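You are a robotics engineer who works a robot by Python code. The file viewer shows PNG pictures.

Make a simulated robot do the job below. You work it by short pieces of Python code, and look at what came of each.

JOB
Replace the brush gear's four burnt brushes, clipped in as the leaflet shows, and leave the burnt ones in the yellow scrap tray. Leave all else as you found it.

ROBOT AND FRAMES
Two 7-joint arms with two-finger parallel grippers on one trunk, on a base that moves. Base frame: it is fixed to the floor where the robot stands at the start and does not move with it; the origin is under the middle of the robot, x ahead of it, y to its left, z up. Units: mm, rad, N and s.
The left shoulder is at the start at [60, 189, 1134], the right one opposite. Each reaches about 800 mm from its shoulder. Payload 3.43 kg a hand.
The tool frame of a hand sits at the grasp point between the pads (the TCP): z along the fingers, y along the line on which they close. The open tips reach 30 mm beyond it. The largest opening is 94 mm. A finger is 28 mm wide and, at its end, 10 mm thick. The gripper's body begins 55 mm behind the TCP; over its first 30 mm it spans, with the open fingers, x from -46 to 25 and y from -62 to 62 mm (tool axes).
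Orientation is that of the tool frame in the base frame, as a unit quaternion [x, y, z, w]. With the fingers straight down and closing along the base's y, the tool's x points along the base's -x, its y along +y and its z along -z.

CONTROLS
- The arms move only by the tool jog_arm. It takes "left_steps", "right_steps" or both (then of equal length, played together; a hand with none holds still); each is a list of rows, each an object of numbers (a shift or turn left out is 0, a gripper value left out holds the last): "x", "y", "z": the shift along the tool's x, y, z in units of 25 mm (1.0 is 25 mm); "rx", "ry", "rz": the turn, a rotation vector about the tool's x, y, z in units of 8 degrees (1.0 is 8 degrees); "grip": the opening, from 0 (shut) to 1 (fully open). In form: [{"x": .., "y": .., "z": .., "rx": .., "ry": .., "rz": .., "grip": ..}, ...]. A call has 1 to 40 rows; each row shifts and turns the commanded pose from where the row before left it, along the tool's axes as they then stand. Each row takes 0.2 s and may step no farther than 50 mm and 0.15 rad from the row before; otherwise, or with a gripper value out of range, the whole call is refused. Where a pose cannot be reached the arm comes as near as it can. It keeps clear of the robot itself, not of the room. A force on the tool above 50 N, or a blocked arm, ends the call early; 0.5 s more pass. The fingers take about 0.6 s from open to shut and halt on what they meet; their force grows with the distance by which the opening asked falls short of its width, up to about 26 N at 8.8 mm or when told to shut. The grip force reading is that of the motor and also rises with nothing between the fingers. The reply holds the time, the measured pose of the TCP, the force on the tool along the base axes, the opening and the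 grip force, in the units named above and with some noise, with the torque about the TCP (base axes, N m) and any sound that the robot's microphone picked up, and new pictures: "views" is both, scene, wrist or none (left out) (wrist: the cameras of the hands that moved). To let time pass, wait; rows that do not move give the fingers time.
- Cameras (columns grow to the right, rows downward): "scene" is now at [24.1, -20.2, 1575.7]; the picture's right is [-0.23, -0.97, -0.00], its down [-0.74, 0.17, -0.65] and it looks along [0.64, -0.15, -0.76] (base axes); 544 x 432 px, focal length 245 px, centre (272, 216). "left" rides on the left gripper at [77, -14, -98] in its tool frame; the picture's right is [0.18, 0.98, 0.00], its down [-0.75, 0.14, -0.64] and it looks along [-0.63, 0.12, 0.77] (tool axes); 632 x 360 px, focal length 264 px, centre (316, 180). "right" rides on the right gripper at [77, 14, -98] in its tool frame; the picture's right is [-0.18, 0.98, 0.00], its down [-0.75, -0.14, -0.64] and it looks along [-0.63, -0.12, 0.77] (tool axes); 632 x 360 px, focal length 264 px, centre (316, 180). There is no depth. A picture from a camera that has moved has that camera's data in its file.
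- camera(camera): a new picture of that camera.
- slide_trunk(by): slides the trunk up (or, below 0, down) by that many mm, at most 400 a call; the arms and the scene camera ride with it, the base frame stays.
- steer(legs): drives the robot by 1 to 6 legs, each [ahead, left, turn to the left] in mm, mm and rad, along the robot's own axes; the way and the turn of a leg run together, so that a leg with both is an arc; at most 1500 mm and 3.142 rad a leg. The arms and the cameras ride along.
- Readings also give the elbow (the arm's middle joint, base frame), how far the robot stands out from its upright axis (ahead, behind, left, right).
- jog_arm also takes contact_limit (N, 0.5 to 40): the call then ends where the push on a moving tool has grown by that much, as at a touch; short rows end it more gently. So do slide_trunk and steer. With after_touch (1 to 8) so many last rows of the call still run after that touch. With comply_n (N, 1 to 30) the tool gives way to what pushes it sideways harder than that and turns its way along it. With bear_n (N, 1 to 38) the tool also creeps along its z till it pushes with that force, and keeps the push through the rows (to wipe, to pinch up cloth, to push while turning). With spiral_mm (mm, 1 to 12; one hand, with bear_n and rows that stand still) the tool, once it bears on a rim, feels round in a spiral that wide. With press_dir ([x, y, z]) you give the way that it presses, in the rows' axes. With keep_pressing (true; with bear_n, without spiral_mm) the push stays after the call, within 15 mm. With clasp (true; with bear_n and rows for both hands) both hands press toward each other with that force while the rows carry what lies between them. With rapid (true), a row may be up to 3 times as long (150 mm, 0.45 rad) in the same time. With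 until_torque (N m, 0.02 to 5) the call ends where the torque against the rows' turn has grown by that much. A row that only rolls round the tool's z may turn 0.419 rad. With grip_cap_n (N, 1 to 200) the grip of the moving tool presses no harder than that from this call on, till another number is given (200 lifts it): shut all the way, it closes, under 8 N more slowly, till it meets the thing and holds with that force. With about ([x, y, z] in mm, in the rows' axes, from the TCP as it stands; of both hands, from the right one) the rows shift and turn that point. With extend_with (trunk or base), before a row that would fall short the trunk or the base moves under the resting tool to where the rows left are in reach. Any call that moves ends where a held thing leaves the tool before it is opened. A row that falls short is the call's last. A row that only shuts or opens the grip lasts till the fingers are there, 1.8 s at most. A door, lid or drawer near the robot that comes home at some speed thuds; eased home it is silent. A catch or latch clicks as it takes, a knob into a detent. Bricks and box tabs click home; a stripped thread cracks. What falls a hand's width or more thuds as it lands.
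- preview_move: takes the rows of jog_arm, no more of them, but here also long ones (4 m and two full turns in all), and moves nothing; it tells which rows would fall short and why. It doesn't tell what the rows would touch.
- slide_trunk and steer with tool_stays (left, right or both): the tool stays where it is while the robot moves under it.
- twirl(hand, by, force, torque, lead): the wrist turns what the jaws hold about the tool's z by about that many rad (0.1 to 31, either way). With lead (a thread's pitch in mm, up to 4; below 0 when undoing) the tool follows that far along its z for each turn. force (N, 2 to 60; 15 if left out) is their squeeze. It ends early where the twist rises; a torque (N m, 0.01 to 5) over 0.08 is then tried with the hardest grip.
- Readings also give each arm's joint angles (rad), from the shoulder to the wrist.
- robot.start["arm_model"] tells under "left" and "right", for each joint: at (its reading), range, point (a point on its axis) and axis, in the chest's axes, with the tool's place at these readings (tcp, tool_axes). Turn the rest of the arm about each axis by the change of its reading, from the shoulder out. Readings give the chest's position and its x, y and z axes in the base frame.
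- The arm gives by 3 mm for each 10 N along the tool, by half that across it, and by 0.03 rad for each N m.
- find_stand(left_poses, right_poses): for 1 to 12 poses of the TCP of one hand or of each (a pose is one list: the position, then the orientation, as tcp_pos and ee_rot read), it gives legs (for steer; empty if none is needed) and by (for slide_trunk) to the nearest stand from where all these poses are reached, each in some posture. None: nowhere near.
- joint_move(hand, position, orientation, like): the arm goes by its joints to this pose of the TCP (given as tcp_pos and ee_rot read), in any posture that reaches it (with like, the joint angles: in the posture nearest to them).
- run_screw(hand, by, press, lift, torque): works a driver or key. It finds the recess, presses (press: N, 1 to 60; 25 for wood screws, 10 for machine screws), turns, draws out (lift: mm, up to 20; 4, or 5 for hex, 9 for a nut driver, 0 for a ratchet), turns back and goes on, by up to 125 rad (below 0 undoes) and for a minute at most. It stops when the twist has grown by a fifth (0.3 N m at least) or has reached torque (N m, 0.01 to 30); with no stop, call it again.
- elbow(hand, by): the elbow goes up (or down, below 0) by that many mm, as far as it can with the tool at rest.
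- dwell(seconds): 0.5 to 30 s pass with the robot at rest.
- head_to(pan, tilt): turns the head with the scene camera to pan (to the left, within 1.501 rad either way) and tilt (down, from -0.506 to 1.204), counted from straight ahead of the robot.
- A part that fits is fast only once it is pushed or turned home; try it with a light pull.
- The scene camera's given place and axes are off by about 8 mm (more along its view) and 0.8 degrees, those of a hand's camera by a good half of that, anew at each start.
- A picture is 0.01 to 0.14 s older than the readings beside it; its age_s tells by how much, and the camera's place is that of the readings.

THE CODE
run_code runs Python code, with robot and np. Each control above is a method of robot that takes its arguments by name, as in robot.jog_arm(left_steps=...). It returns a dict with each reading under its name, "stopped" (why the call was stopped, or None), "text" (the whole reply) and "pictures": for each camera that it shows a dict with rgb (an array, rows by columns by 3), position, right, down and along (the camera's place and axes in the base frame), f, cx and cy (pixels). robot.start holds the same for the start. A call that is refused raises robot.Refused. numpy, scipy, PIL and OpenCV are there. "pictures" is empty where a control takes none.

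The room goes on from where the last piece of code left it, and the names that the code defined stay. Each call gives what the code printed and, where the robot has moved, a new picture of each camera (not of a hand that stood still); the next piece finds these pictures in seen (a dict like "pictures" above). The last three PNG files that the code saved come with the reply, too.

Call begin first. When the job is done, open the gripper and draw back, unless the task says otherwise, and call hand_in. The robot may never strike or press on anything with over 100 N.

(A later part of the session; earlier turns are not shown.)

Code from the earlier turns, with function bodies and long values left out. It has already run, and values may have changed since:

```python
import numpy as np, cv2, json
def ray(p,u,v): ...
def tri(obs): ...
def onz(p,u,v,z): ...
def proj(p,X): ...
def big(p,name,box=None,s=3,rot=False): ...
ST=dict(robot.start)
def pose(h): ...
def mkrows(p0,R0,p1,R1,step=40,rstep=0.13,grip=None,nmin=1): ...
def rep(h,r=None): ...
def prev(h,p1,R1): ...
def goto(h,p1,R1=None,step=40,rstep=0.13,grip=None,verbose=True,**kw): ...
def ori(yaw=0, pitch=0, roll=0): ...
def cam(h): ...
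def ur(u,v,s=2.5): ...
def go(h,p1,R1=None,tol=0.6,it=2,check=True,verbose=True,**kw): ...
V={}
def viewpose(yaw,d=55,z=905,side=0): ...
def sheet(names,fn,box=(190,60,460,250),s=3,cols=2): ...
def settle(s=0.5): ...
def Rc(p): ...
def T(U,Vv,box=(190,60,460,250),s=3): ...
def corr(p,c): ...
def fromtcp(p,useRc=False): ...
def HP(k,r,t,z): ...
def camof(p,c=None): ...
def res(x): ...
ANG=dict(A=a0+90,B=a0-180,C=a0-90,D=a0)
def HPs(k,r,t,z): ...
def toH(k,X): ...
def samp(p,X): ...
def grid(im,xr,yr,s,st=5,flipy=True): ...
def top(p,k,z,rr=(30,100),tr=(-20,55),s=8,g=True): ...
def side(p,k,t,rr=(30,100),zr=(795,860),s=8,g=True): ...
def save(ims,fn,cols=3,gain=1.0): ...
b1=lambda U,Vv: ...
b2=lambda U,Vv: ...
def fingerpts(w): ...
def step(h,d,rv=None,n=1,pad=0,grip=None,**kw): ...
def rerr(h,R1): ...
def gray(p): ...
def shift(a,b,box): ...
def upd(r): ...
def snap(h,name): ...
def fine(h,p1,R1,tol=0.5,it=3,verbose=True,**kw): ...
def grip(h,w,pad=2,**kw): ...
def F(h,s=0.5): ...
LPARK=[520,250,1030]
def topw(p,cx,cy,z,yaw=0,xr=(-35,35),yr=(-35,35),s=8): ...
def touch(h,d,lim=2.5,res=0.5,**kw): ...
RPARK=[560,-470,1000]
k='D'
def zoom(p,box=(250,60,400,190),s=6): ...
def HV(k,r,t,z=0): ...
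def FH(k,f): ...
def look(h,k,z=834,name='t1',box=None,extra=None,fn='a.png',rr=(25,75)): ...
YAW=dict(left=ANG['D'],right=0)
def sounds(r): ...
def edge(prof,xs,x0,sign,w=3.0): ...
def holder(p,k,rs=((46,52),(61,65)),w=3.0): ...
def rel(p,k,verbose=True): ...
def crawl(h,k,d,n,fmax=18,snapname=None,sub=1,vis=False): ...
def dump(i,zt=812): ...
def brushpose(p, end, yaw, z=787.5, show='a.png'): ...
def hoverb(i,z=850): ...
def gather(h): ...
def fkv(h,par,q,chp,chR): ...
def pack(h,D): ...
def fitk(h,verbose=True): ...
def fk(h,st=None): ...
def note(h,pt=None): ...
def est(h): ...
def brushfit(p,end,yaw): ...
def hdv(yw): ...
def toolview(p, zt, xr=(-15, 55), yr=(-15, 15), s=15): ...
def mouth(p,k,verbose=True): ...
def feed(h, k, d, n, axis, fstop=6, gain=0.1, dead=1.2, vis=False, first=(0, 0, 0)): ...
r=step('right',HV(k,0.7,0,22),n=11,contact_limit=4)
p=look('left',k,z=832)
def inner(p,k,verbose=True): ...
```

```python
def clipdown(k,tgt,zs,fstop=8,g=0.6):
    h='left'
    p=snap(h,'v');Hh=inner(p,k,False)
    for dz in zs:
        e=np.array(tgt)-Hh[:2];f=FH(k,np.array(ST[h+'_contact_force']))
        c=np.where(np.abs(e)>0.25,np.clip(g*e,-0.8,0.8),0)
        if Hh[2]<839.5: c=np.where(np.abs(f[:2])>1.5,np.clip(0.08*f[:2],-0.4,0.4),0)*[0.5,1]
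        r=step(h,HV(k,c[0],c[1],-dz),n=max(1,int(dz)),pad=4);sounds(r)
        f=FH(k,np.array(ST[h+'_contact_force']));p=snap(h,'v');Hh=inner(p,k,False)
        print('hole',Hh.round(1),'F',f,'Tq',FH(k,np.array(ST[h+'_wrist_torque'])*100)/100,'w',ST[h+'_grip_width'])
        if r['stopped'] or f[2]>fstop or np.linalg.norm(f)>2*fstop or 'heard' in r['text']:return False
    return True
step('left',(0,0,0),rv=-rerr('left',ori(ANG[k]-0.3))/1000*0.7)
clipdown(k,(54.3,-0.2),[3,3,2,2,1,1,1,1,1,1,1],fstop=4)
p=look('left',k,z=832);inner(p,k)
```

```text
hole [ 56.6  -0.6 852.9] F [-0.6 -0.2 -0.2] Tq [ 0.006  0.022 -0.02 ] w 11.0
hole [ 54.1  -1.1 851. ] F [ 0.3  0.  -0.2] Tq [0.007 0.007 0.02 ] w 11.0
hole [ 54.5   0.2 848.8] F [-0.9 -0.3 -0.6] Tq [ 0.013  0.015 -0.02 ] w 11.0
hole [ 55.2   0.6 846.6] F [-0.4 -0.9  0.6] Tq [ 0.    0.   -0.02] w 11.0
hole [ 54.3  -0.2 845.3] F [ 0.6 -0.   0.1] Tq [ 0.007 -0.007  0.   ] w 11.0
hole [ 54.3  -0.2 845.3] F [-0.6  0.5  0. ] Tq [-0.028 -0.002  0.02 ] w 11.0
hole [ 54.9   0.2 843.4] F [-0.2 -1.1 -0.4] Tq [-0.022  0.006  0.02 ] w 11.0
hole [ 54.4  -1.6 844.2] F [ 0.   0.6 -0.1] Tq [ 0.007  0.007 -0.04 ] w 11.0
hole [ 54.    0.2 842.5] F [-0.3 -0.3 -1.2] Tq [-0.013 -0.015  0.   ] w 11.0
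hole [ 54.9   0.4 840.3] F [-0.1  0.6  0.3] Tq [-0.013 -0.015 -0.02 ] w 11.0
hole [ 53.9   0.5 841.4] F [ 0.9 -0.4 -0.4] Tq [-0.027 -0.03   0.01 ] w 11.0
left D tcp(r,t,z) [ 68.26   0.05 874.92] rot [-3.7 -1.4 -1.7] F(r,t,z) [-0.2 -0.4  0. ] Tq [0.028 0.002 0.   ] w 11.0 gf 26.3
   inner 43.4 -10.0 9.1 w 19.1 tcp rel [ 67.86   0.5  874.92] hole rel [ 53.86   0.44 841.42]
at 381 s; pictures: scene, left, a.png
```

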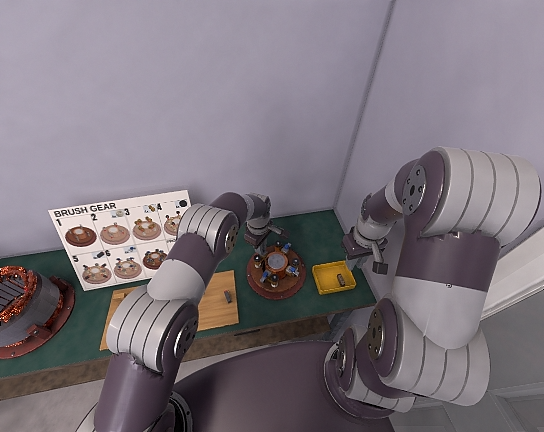

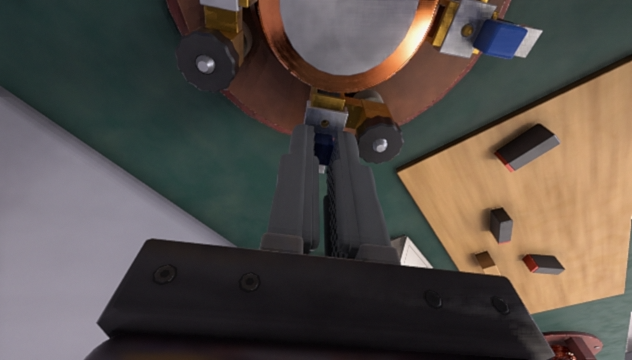

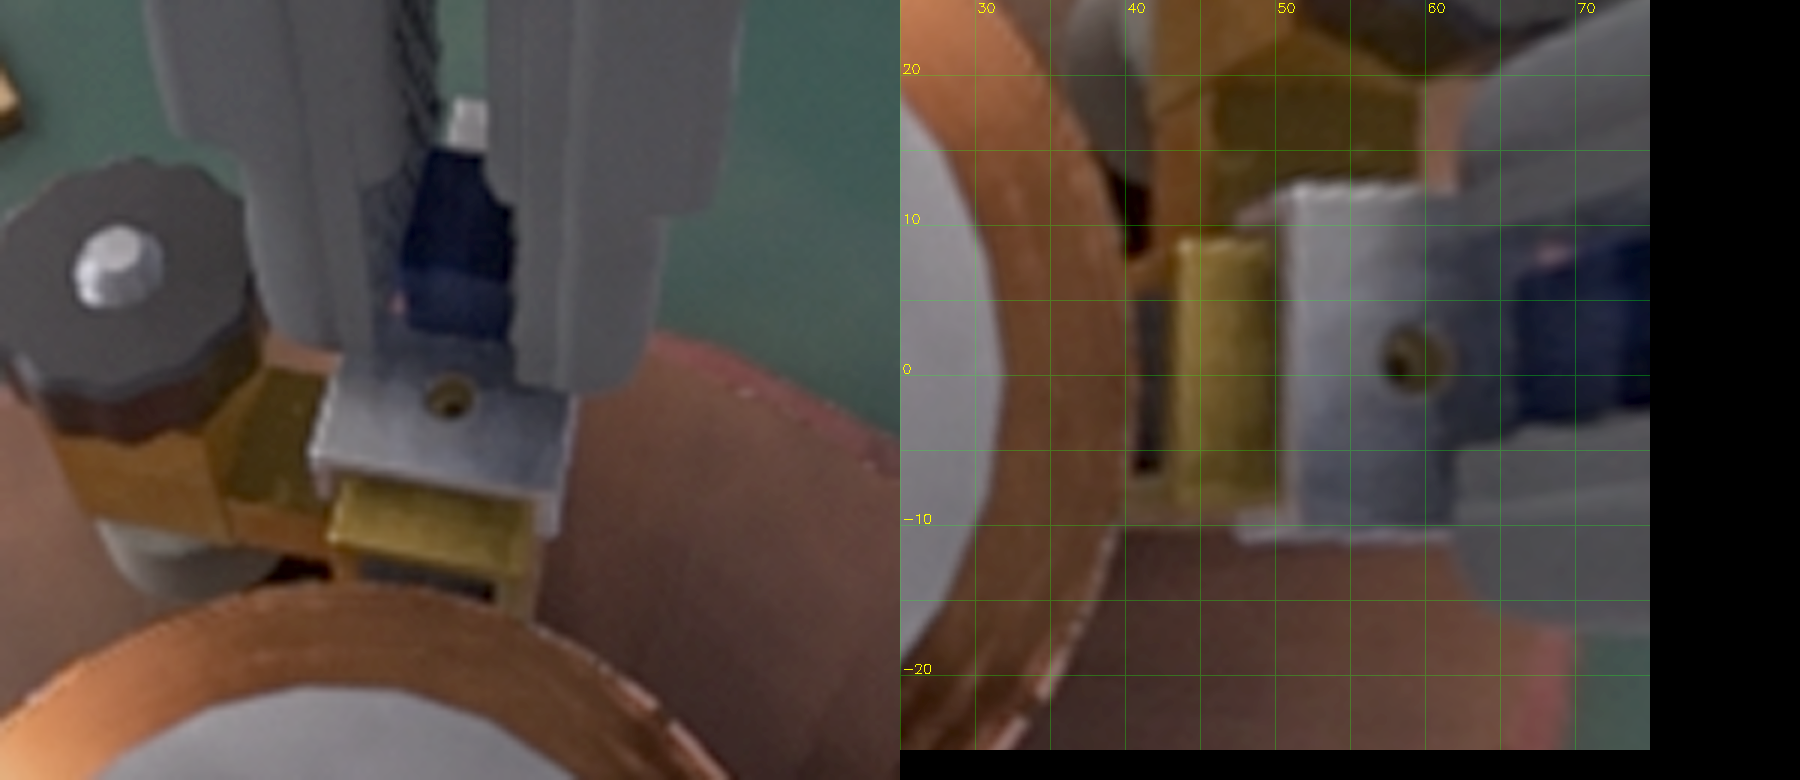

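```python
def inner(p,k,verbose=True):
    s=10;rr=np.arange(36,56,1/s);tt=np.arange(-16,16,1/s);r,t=np.meshgrid(rr,tt)
    im=samp(p,HPs(k,r,t,832)).astype(float);Yb=im[...,1]-0.6*im[...,2];Yb=np.minimum(Yb,im[...,0]-im[...,2])
    pr=Yb[np.abs(tt)<4].mean(0);ri=edge(pr,rr,43,1,3.5)
    pt=Yb[:,(rr>ri+0.8)&(rr<ri+3)].mean(1);t1,t2=edge(pt,tt,-9,1,3.5),edge(pt,tt,9,-1,3.5)
    tc=(t1+t2)/2 if abs(t2-t1-17.9)<0.45 else t2-8.95
    M=HP(k,ri,tc,832);d=toH(k,p['tcp'])-toH(k,M)+[43,0,0];d[2]=p['tcp'][2]
    Hh=toH(k,p['tcp']+p['R'].apply([14,0,33.5]))-toH(k,M)+[43,0,832]
    if verbose:print('   inner',round(ri,1),round(t1,1),round(t2,1),'w',round(t2-t1,1),'tcp rel',d.round(2),'hole rel',Hh.round(2))
    return Hh
clipdown(k,(54.2,-0.1),[1]*12,fstop=10)
p=look('left',k,z=832);inner(p,k)
```

```text
hole [ 54.3  -0.  840.1] F [-0.   0.6 -0.3] Tq [-0.016  0.027 -0.04 ] w 11.0
hole [ 54.9   0.2 838.2] F [-0.8  0.   1.9] Tq [-0.046  0.068  0.01 ] w 11.0
hole [ 54.5   0.2 837.1] F [-0.8 -0.9 -0.1] Tq [-0.002  0.042  0.   ] w 11.0
hole [ 54.4   0.5 836.2] F [-0.6 -1.1 -0.3] Tq [-0.05   0.004 -0.02 ] w 11.0
hole [ 54.3   0.5 835.6] F [-1.2 -0.8  0.4] Tq [-0.03   0.027  0.06 ] w 11.0
  >> heard: snap
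hole [ 54.3   0.4 834.1] F [-0.6 -2.7  3.2] Tq [0.017 0.065 0.1  ] w 11.0
left D tcp(r,t,z) [ 69.     0.25 867.88] rot [-5.6 -2.1  0.2] F(r,t,z) [-0.3 -2.   2.8] Tq [-0.017  0.042  0.04 ] w 11.0 gf 25.4
   inner 43.7 -9.5 8.9 w 18.4 tcp rel [ 68.3    0.3  867.88] hole rel [ 54.23   0.13 834.41]
at 388 s; pictures: scene, left, a.png
```

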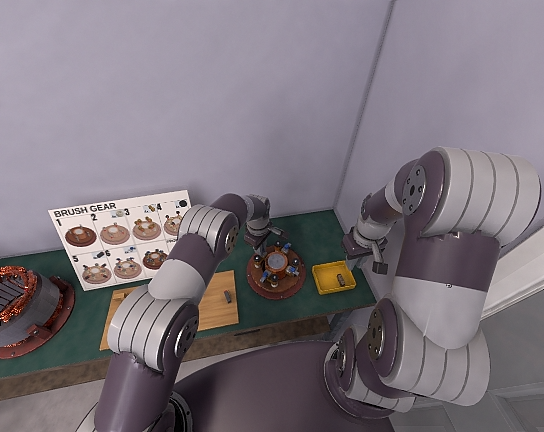

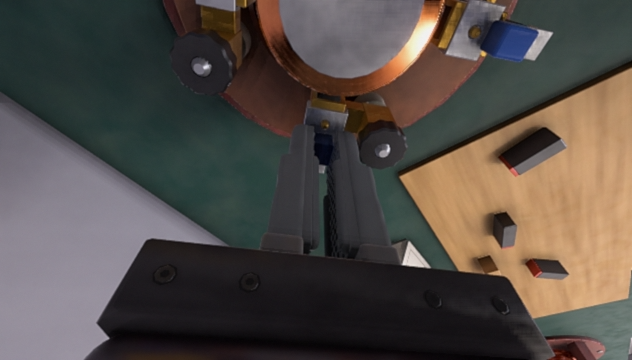

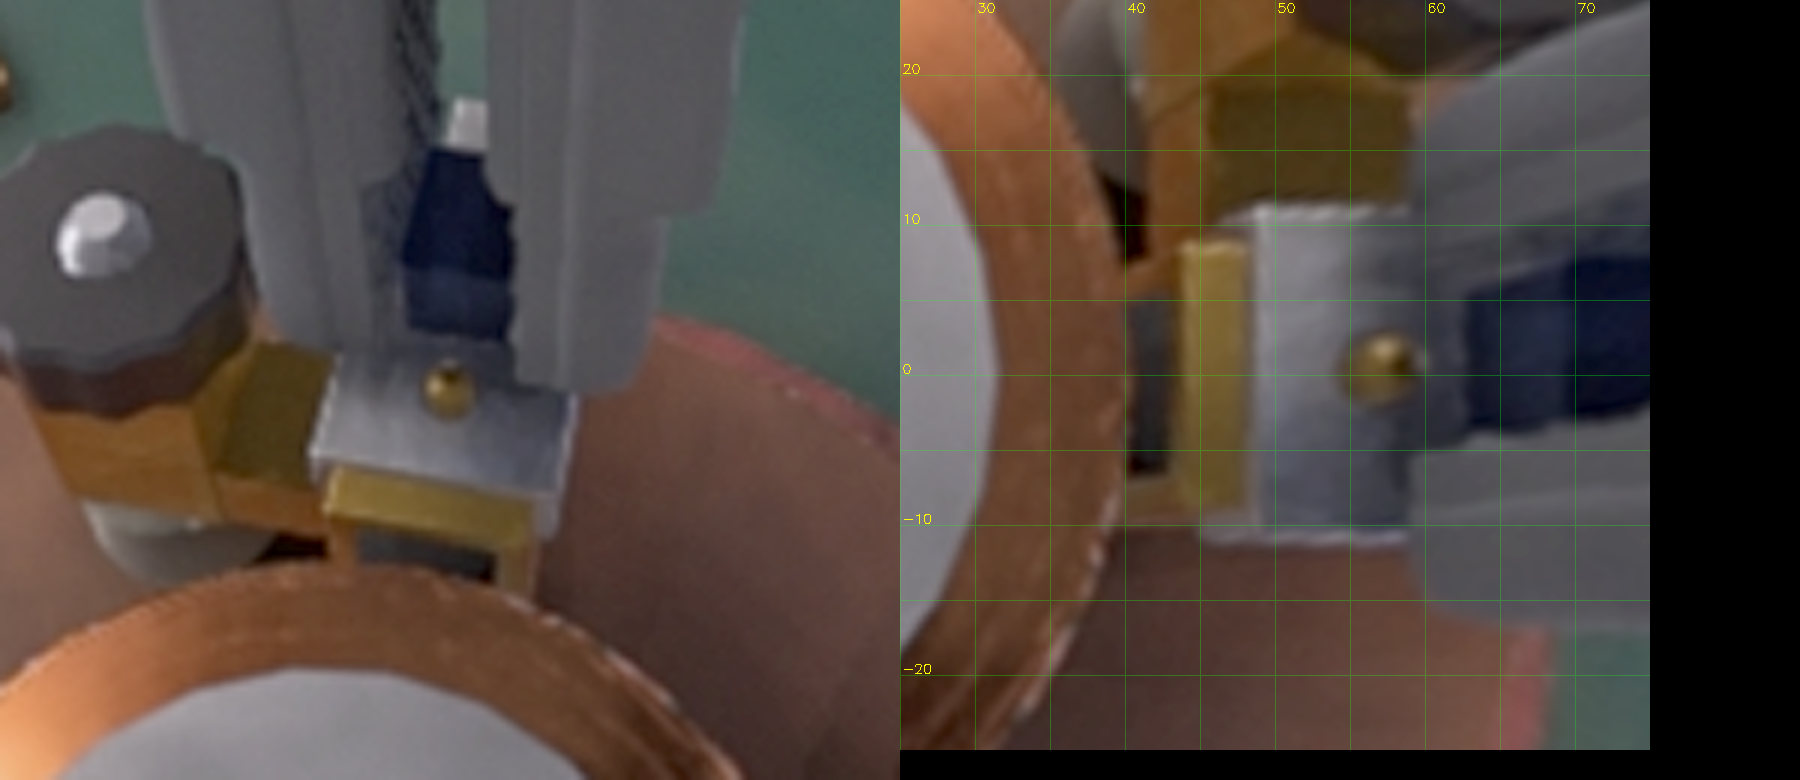

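```python
def release_clip(k):
    h='left'
    for i in range(3):
        f=FH(k,F(h))
        if f[2]>5.5:break
        r=step(h,HV(k,0,np.clip(0.12*f[1],-.5,.5),-0.7),pad=3);sounds(r)
    f=FH(k,F(h));print('pressed',f);inner(snap(h,'v'),k)
    r=step(h,HV(k,0.1*f[0],np.clip(0.15*f[1],-.6,.6)-0.2,1.0),pad=3);sounds(r);print(FH(k,F(h)))
    r=grip(h,15.2,pad=2);sounds(r);print(FH(k,F(h)))
    r=step(h,HV(k,0,-0.3,16),n=8,contact_limit=5);sounds(r)
    if r['stopped']:return
    step(h,(0,0,25),n=2)
    return look(h,k,z=834,name=k+'_done',rr=(35,95),fn='b.png')
release_clip(k)
def overclip(k,yaw=None):
    h='left';YAW[h]=ANG[k] if yaw is None else yaw;Q=ori(YAW[h])
    go(h,HP(k,68,0,910),Q,it=0,grip=15.4/94);print(ST['left_joint angles'])
    go(h,HP(k,68,0,893),Q,it=0,step=10);fine(h,HP(k,68,0,890),Q,tol=1.0,it=1)
    step(h,(0,0,-8),n=4,pad=2)
    p=look(h,k,z=834);return inner(p,k)
k='C'
overclip(k)
```

```text
pressed [0.9 2.7 7.6]
   inner 43.4 -9.8 8.8 w 18.6 tcp rel [ 67.8   -0.15 868.95] hole rel [ 53.76  -0.18 835.47]
[-0.5 -0.7  4.4]
[ 1.1  0.1 -0.4]
left D tcp(r,t,z) [ 68.54   0.45 908.87] rot [-4.4  0.4  0.2] F(r,t,z) [-0.5 -0.7 -0.7] Tq [0.012 0.029 0.   ] w 14.9 gf 0.1
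NOT MOVED: left hand would fall short: row 9, 11, 12, 13 (row 9: joint 6 at its end (1 is at the shoulder); short by 7.0 mm and 0.105 rad; no clear posture reaches the last pose from here; it does with the base 100.0 mm ahead and 0.0 to the left; it does with the tool turned by [-0.017, -0.262, 0.0] rad about the base axes; with extend_with the robot looks for a place from which the rows are in reach)
Traceback (most recent call last):
  File "code56", line 23, in <module>
    overclip(k)
    ~~~~~~~~^^^
  File "code56", line 18, in overclip
    go(h,HP(k,68,0,910),Q,it=0,grip=15.4/94);print(ST['left_joint angles'])
    ~~^^^^^^^^^^^^^^^^^^^^^^^^^^^^^^^^^^^^^^
  File "code9", line 10, in go
    print('NOT MOVED:',t);raise RuntimeError('unreachable')
                          ^^^^^^^^^^^^^^^^^^^^^^^^^^^^^^^^^
RuntimeError: unreachable
at 399 s; pictures: scene, left, b.png
```

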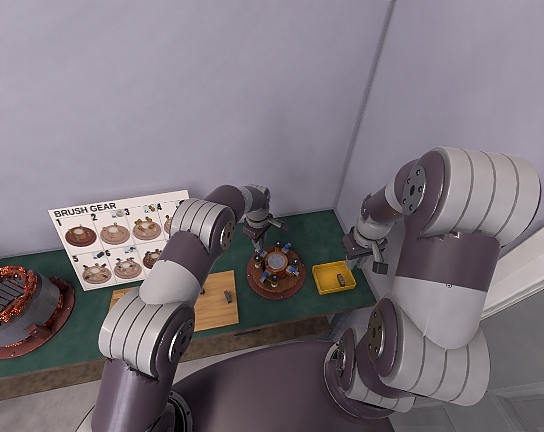

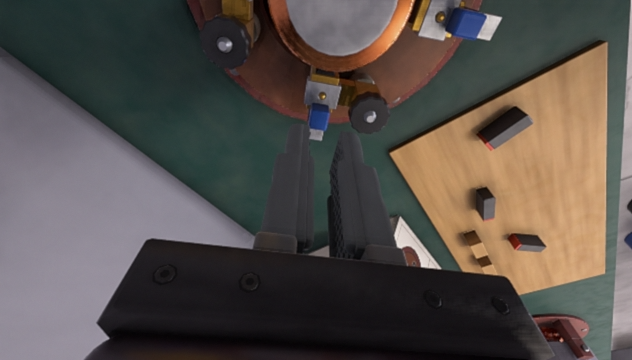

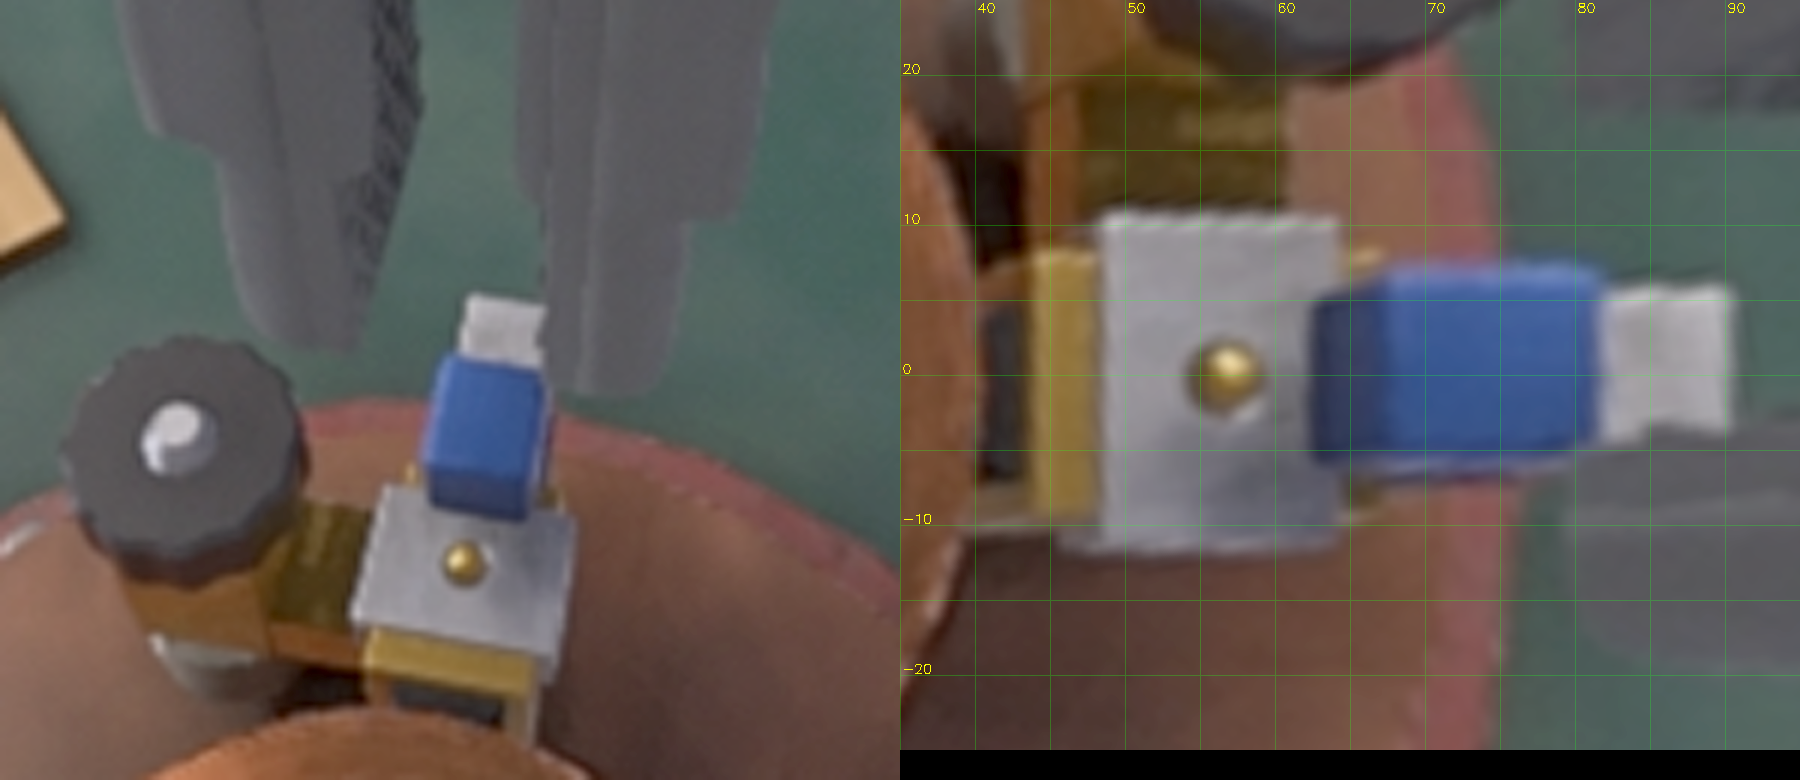

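```python
k='A'
print(prev('left',HP(k,68,0,868),ori(ANG[k])))
overclip(k)
```

```text
every row is in reach
left t 402.0 p [ 659.1 -233.9  907.5] z [ 0.005  0.006 -1.   ] x [ 0.662 -0.749 -0.001] F [-0.2, 0.0, -0.3] w 14.9 gf 0.0 stop None
[-0.663, 0.576, 0.518, 1.405, -0.01, 0.642, 2.971]
left t 402.8 p [ 658.7 -232.9  894.4] z [-0.001 -0.002 -1.   ] x [ 0.66  -0.751  0.001] F [0.8, 0.9, 0.0] w 14.9 gf 0.0 stop None
left fine err [-0.488  0.141  1.178] [-1.825  0.819  2.9  ] F [0.5, -0.1, -0.5] w 14.9
left A tcp(r,t,z) [ 68.86   0.94 882.13] rot [-1.8  0.8  2.9] F(r,t,z) [-0.1 -0.   0.1] Tq [-0.022  0.006  0.   ] w 14.9 gf 0.0
   inner 41.9 -8.9 8.9 w 17.8 tcp rel [ 69.96   0.94 882.13] hole rel [ 55.96   0.93 848.64]
at 405 s; pictures: scene, left, a.png
```

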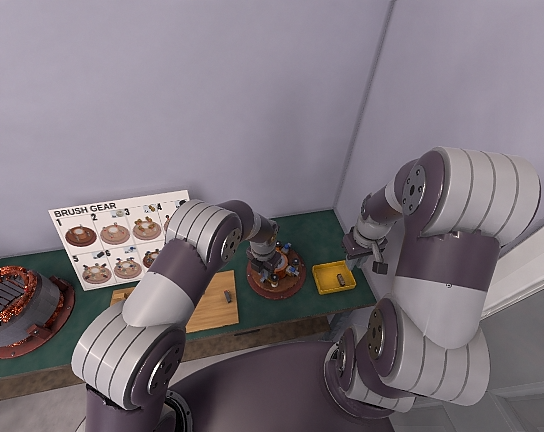

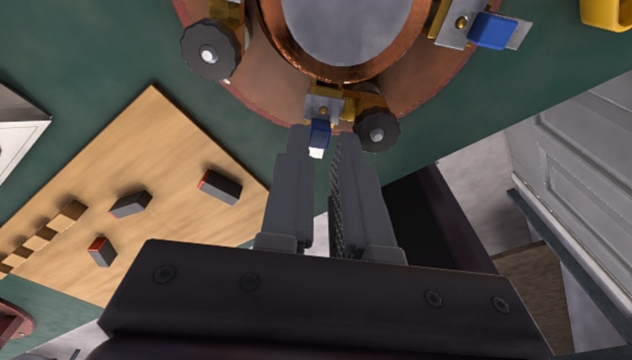

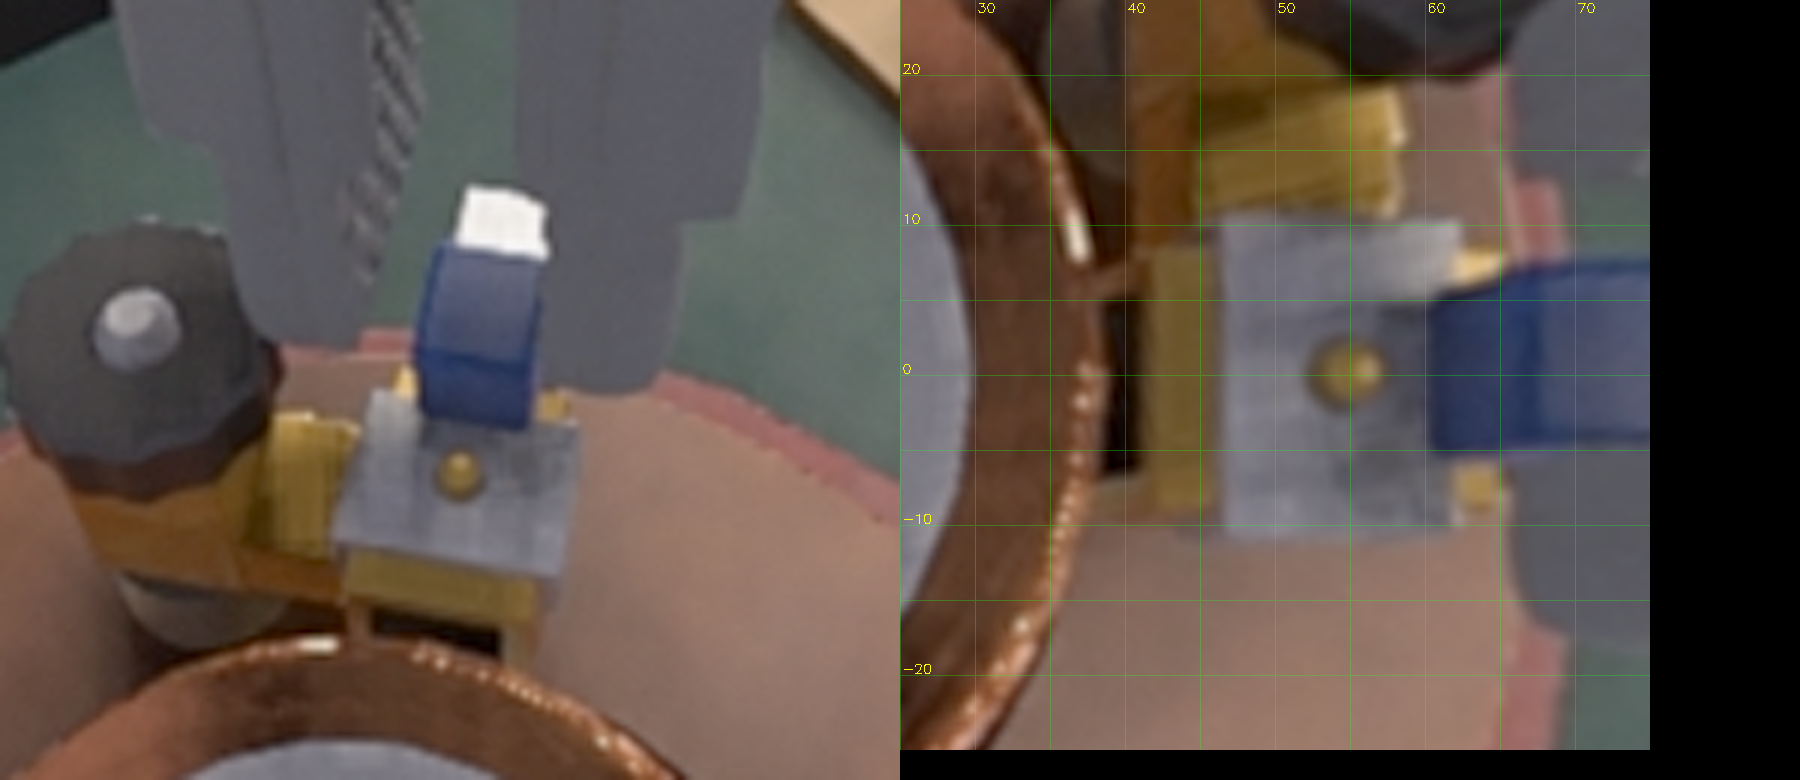

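```python
def gripclip(k):
    h='left';p=snap(h,'v');Hh=inner(p,k,False)
    for zt,g in ((878.5,0.9),(873,0.6),(867.3,0.6)):
        e=np.array([54.3,-0.2])-Hh[:2];c=np.where(np.abs(e)>0.3,g*e,0);dz=zt-est(h)[2]
        r=step(h,HV(k,c[0],c[1],dz),n=max(2,int(abs(dz))),pad=2,contact_limit=4);sounds(r)
        p=snap(h,'v');Hh=inner(p,k,False);print('hole',Hh.round(1),FH(k,F(h)))
        if r['stopped']:
            look(h,k);return False
    e=np.array([54.3,-0.1])-Hh[:2]
    if abs(e[1])>0.6: step(h,HV(k,0,0.7*e[1]),pad=2)
    r=grip(h,0,pad=3);sounds(r)
    p=look(h,k,name=k+'_grip');REF[k]=inner(p,k);return True
REF={}
gripclip(k)
```

```text
hole [ 54.   -0.6 843.8] [-0.2  0.3  0.7]
hole [ 53.3   0.2 841.3] [-0.4  0.1  0.2]
hole [ 55.1   0.9 832.7] [ 0.6 -0.  -0.1]
left A tcp(r,t,z) [ 67.68   0.05 866.46] rot [-0.  -0.   2.9] F(r,t,z) [-0.6  2.2  0.3] Tq [-0.045  0.04  -0.02 ] w 11.1 gf 26.3
   inner 41.9 -8.9 8.7 w 17.6 tcp rel [ 68.78   0.15 866.46] hole rel [ 54.78   0.12 832.96]
at 414 s; pictures: scene, left, a.png
```

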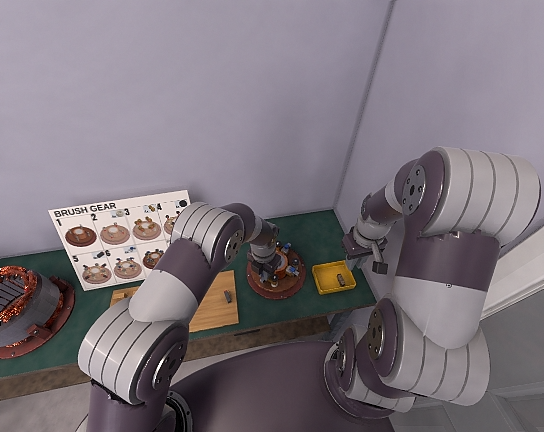

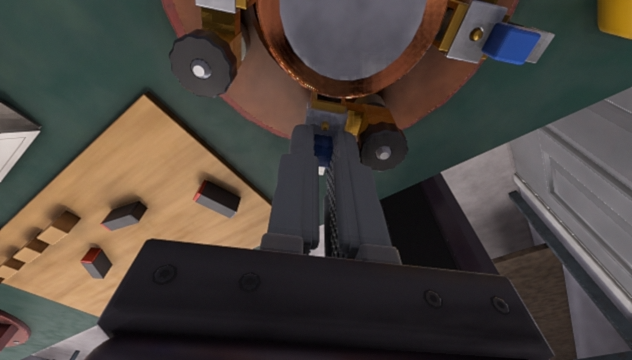

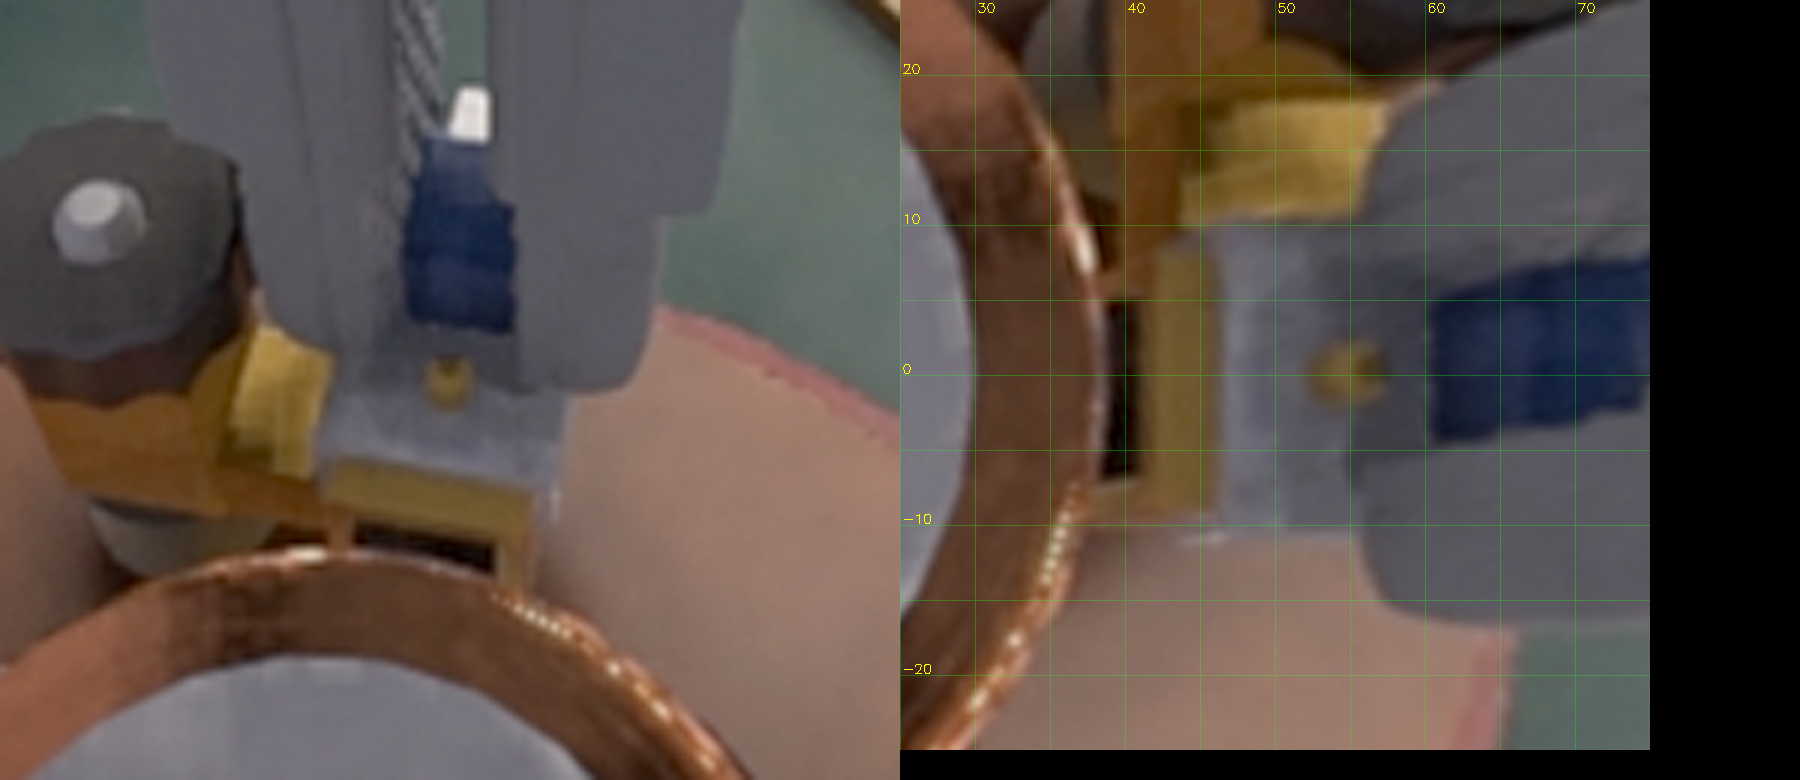

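```python
def liftclip(k):
    h='left';f=FH(k,F(h))
    if abs(f[1])>1.5: step(h,HV(k,0,0.1*f[1]),pad=2)
    for i,dz in enumerate([1,1,1,1,1,1,2,3,3,3,5]):
        f=FH(k,np.array(ST[h+'_contact_force']))
        r=step(h,HV(k,0,np.clip(0.08*f[1],-.4,.4)*(abs(f[1])>1.5),dz),n=max(1,dz//2),pad=3);sounds(r)
        f=FH(k,np.array(ST[h+'_contact_force']));p=snap(h,'%s_up%d'%(k,i));print('hole',inner(p,k,False).round(1),'F',f,'w',ST[h+'_grip_width'])
        if r['stopped'] or np.linalg.norm(f)>16:return False
    look(h,k,z=832,name=k+'_off',fn='c.png');step(h,(0,0,60),n=3)
    go(h,[640,-20,1000],ori(20),it=0);go(h,LPARK,ori(0),it=0);return True
def overold(k):
    h='right';YAW[h]=ANG[k];Q=ori(ANG[k])
    go(h,[660,-340,960],ori(ANG[k]/2),it=0,grip=17.5/94)
    go(h,HP(k,83,0,900),Q,it=0);print(ST['right_joint angles'])
    go(h,HP(k,83,0,880),Q,it=0,step=10);fine(h,HP(k,83,0,877),Q,tol=1.0,it=1);step(h,(0,0,-7),n=3,pad=2)
    p=look(h,k,z=832,rr=(35,90),name=k+'_r_above');return mouth(p,k)
if liftclip(k): overold(k)
```

```text
hole [ 54.7   0.3 833.2] F [ 1.  -2.   0.6] w 11.1
hole [ 54.7   0.6 833.2] F [ 0.1  1.9 -6.4] w 11.1
hole [ 54.7   0.7 833.2] F [ 0.7  1.5 -6.7] w 11.1
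  >> heard: pop
hole [ 54.6  -0.1 836.5] F [-0.8  0.4  0. ] w 11.1
hole [ 54.7  -0.3 837.9] F [-0.3  0.8 -0.4] w 11.1
hole [ 55.1  -0.3 838.1] F [0.1 1.4 0.5] w 11.1
hole [ 54.8  -0.4 840.6] F [ 0.2 -0.4  0.4] w 11.1
hole [ 55.4  -0.2 843.7] F [-0.3  1.2 -0.3] w 11.1
hole [ 54.7  -0.7 846.5] F [-0.   0.7  0.4] w 11.1
hole [ 55.    0.2 849.9] F [ 0.2 -0.8  0.6] w 11.1
hole [ 54.    0.2 854.7] F [ 0.2 -0.5 -0.2] w 11.1
left A tcp(r,t,z) [ 67.87  -0.47 888.21] rot [0.8 1.8 2.9] F(r,t,z) [-0.4 -0.4  0. ] Tq [-0.021 -0.008 -0.03 ] w 11.1 gf 26.5
left t 430.3 p [639.1 -21.  997.7] z [ 0.004 -0.001 -1.   ] x [-0.941 -0.337 -0.004] F [-1.3, 0.1, 0.3] w 11.1 gf 26.3 stop None
left t 433.0 p [ 519.4  249.9 1027.2] z [-0.006 -0.004 -1.   ] x [-1.    -0.008  0.006] F [0.0, 0.1, 0.7] w 11.1 gf 26.2 stop None
right t 435.4 p [ 658.3 -340.5  960.6] z [-0.003  0.008 -1.   ] x [-0.412 -0.911 -0.006] F [0.1, -0.9, -0.3] w 17.6 gf 0.0 stop None
right t 438.0 p [ 646.6 -224.8  897.9] z [-0.002 -0.004 -1.   ] x [ 0.662 -0.749  0.002] F [1.0, 0.1, 0.5] w 17.6 gf 0.0 stop None
[-0.346, 0.393, 0.623, 1.723, -0.003, 0.401, -1.95]
right t 438.8 p [ 650.4 -220.5  880.8] z [ 0.004 -0.006 -1.   ] x [ 0.669 -0.743  0.007] F [-0.2, 0.9, 0.5] w 17.6 gf 0.1 stop None
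right fine err [-2.355  0.03   0.481] [ 3.839 -6.108  4.727] F [0.5, 0.0, -0.3] w 17.6
right A tcp(r,t,z) [ 83.78   0.89 870.24] rot [ 3.  -7.9  5.5] F(r,t,z) [-0.5  0.2 -0.5] Tq [-0.008  0.021  0.01 ] w 17.6 gf 0.1
   mouth r,t 67.2 -0.96 w [18.1 17.6 17.7 17.8 13.2] holder yaw -5.7 | in tool x,y [16.46 -1.51] rel yaw -6.0
at 441 s; pictures: scene, right, left, c.png, a.png
```

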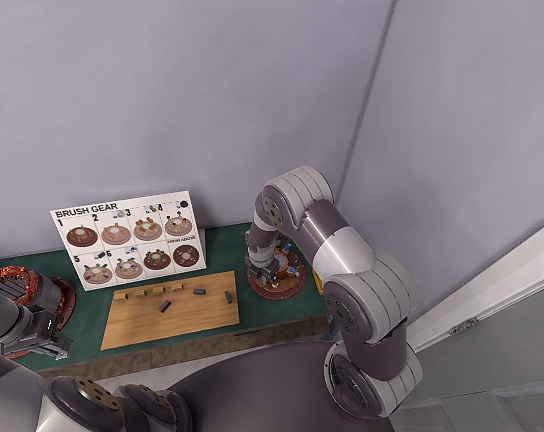

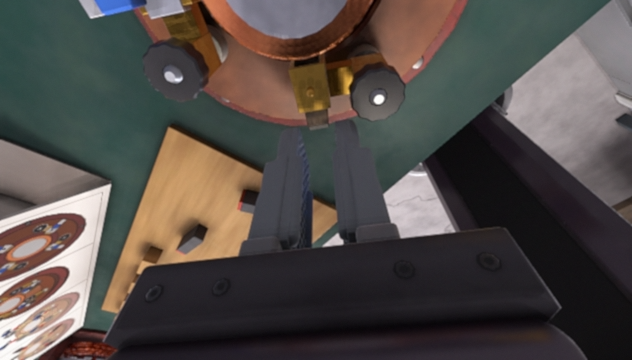

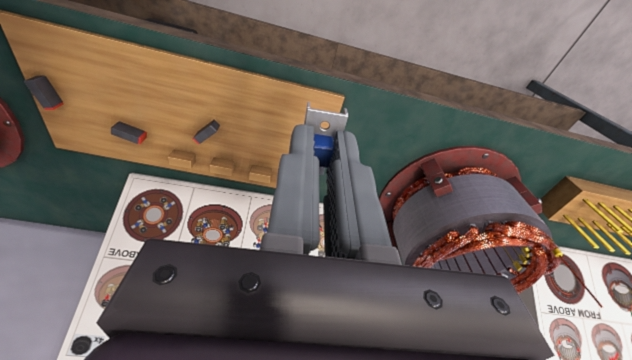

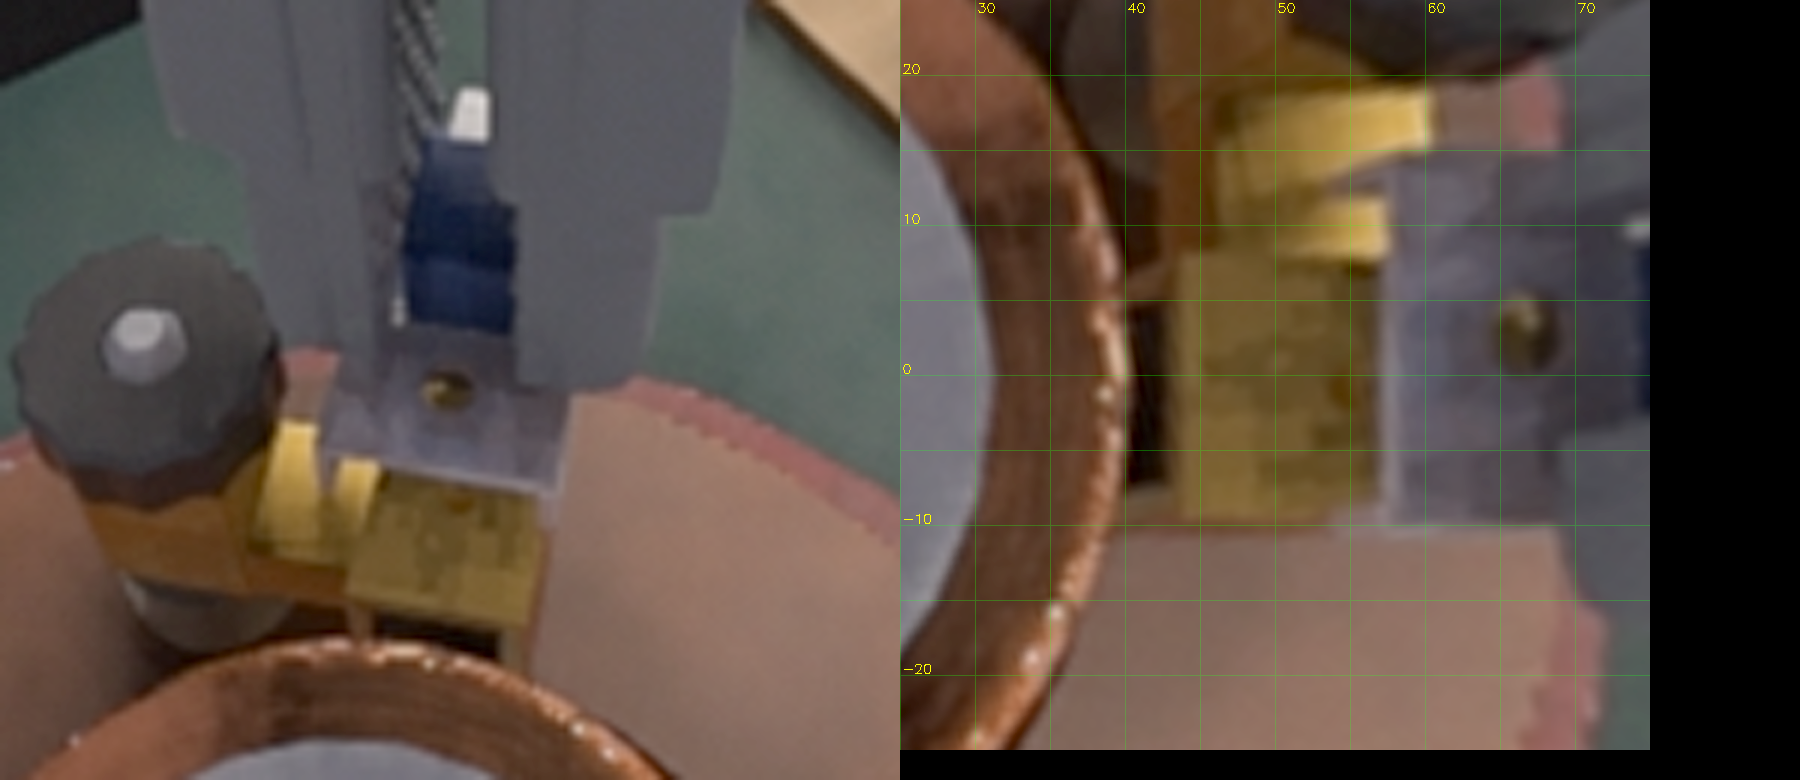

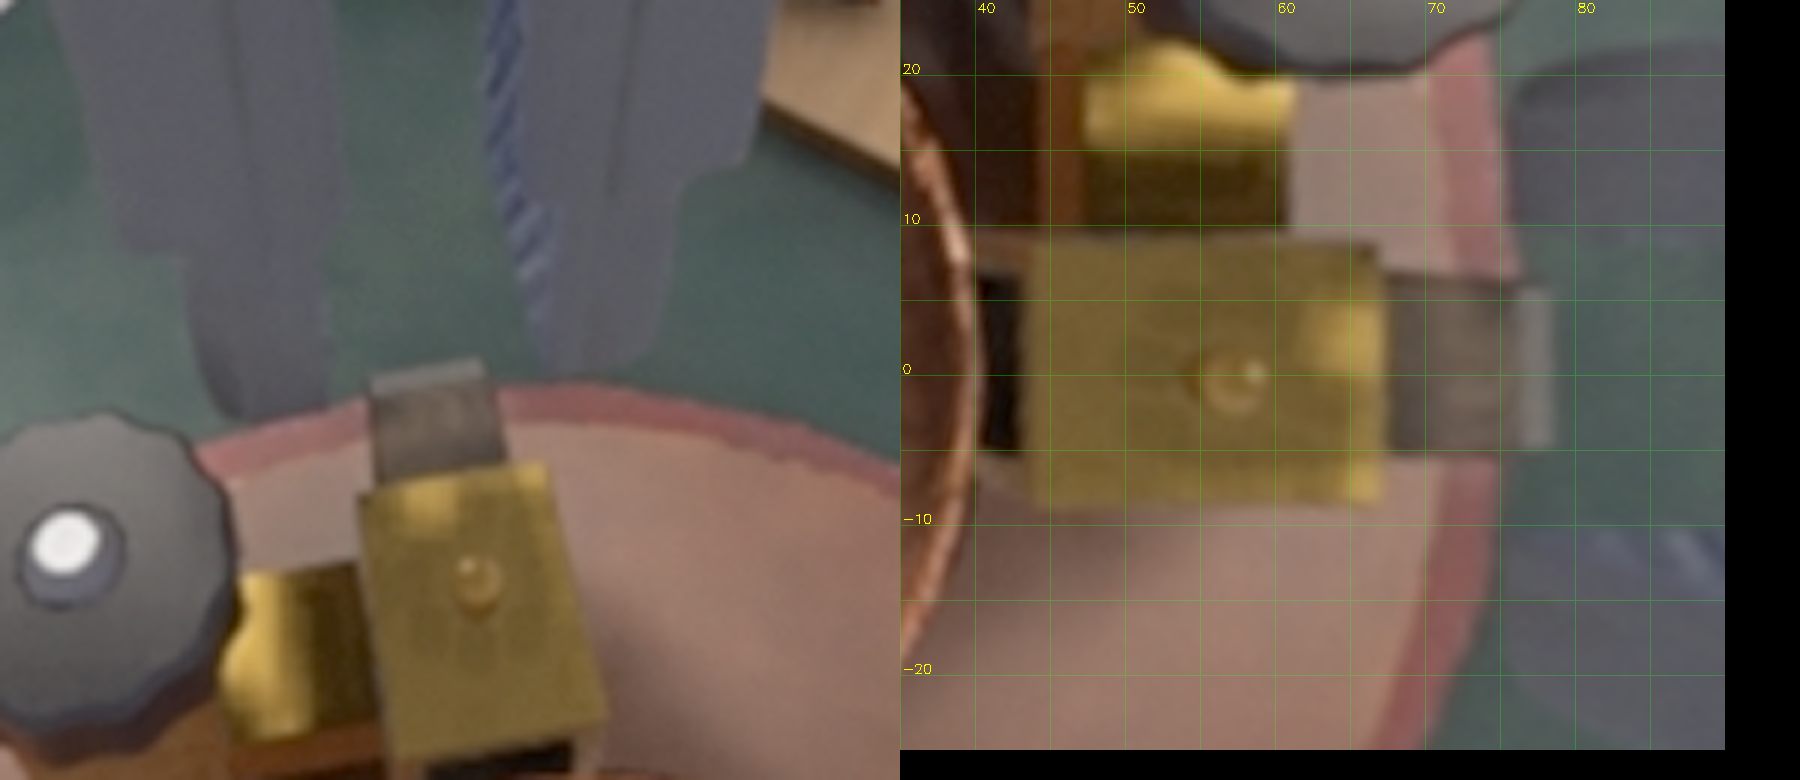

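```python
from scipy.ndimage import gaussian_filter as gf2, map_coordinates as mc
def mouth(p,k,verbose=True):
    s=10;rr=np.arange(40,78,1/s);tt=np.arange(-16,16,1/s);r,t=np.meshgrid(rr,tt)
    im=samp(p,HPs(k,r,t,832)).astype(float);valid=gf2((im.sum(2)>0).astype(float),8)>0.98
    Yb=im[...,1]-0.7*im[...,2]
    Gt=gf2(Yb,(3,3),order=(1,0))*valid;Gr=gf2(Yb,(3,3),order=(0,1))*valid
    cp=lambda g:np.sign(g)*np.sqrt(np.abs(g))
    Gt,Gr=cp(Gt),cp(Gr)
    rs=np.arange(46,65,0.5);TC,SL=np.meshgrid(np.arange(-4,4,0.05),np.radians(np.arange(-6,6,0.2)))
    tl=TC[...,None]+SL[...,None]*(rs-56)
    g=lambda G,tv,rv:mc(G,[(tv+16)*s,(rv-40)*s+0*tv],order=1)
    sc=(g(Gt,tl-8.97,rs)-g(Gt,tl+8.97,rs)).sum(-1);i=np.unravel_index(sc.argmax(),sc.shape);tc,sl=TC[i],SL[i]
    ts=np.arange(-8,8.1,0.5);RO=np.arange(63,72,0.05)
    sc=-g(Gr,tc+sl*10+ts[None]+0*RO[:,None],RO[:,None]-sl*ts[None]).sum(-1);ro=RO[sc.argmax()]
    M=HP(k,ro,tc+sl*(ro-56),832);Mt=p['R'].inv().apply(M-p['tcp'])
    hy=p['R'].inv().apply(HV(k,1,sl));ang=np.degrees(np.arctan2(hy[1],-hy[0]))
    if verbose:print('   mouth r,t',round(ro,1),round(tc+sl*(ro-56),2),'holder yaw',round(np.degrees(sl),1),'| in tool x,y',Mt[:2].round(2),'rel yaw',round(ang,1))
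    return Mt,ang
for n in ('D_r_above','D_old','D_oldout','D_new'):mouth(V[n],'D')
mouth(V['A_r_above'],k)
def gripold(k):
    h='right';p=snap(h,'v');M,a=mouth(p,k,False)
    for zt,g in ((862.5,0.9),(855,0.6),(849,0.6),(844.5,0.5)):
        e=np.array([16.6-M[0],M[1]+0.2]);c=np.where(np.abs(e)>0.35,g*e,0);dz=zt-est(h)[2]
        r=step(h,HV(k,c[0],c[1],dz),n=max(2,int(abs(dz)/1.2)),pad=2,contact_limit=4);sounds(r)
        f=FH(k,F(h));p=snap(h,'v');M,a=mouth(p,k,False);print('mouth',M.round(1),round(a,1),p['tcp'][2].round(1),f)
        if r['stopped']:
            look(h,k,z=832,rr=(35,90));return False
    if abs(M[1]+0.2)>0.6: step(h,HV(k,0,0.7*(M[1]+0.2)),pad=2)
    r=grip(h,0,pad=3);sounds(r)
    p=look(h,k,z=832,rr=(35,90),name=k+'_old');mouth(p,k);return True
gripold(k)
```

```text
mouth r,t 66.9 -0.69 holder yaw -0.2 | in tool x,y [15.1  -1.09] rel yaw -0.0
   mouth r,t 65.8 -0.13 holder yaw -0.2 | in tool x,y [16.79  0.59] rel yaw -0.5
   mouth r,t 68.5 0.09 holder yaw 2.0 | in tool x,y [47.23  0.03] rel yaw 1.8
   mouth r,t 67.1 -0.04 holder yaw -1.0 | in tool x,y [12.14  0.06] rel yaw -0.6
   mouth r,t 67.0 1.16 holder yaw 3.4 | in tool x,y [16.6   0.61] rel yaw 3.1
mouth [16.2 -0.6 31.1] 4.5 863.0 [-0.1 -0.3  0. ]
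mouth [16.5 -2.7 23.8] -4.7 855.7 [0.2 0.8 0. ]
mouth [16.4 -1.1 16.3] -3.5 848.3 [-0.   0.6 -0.3]
  >> stopped in row 3 (right hand): the force on the tool changed by as much as was asked; the commanded pose now lies on the row's line, as far along as the tool got
mouth [16.8  0.8 14.9] 3.5 846.8 [-0.5 -0.5 -0.6]
right A tcp(r,t,z) [ 83.99   0.25 846.84] rot [ 3.  -7.9  5.5] F(r,t,z) [-0.5  0.3  0.4] Tq [-0.006 -0.022  0.03 ] w 17.6 gf 0.1
at 450 s; pictures: scene, right, a.png
```

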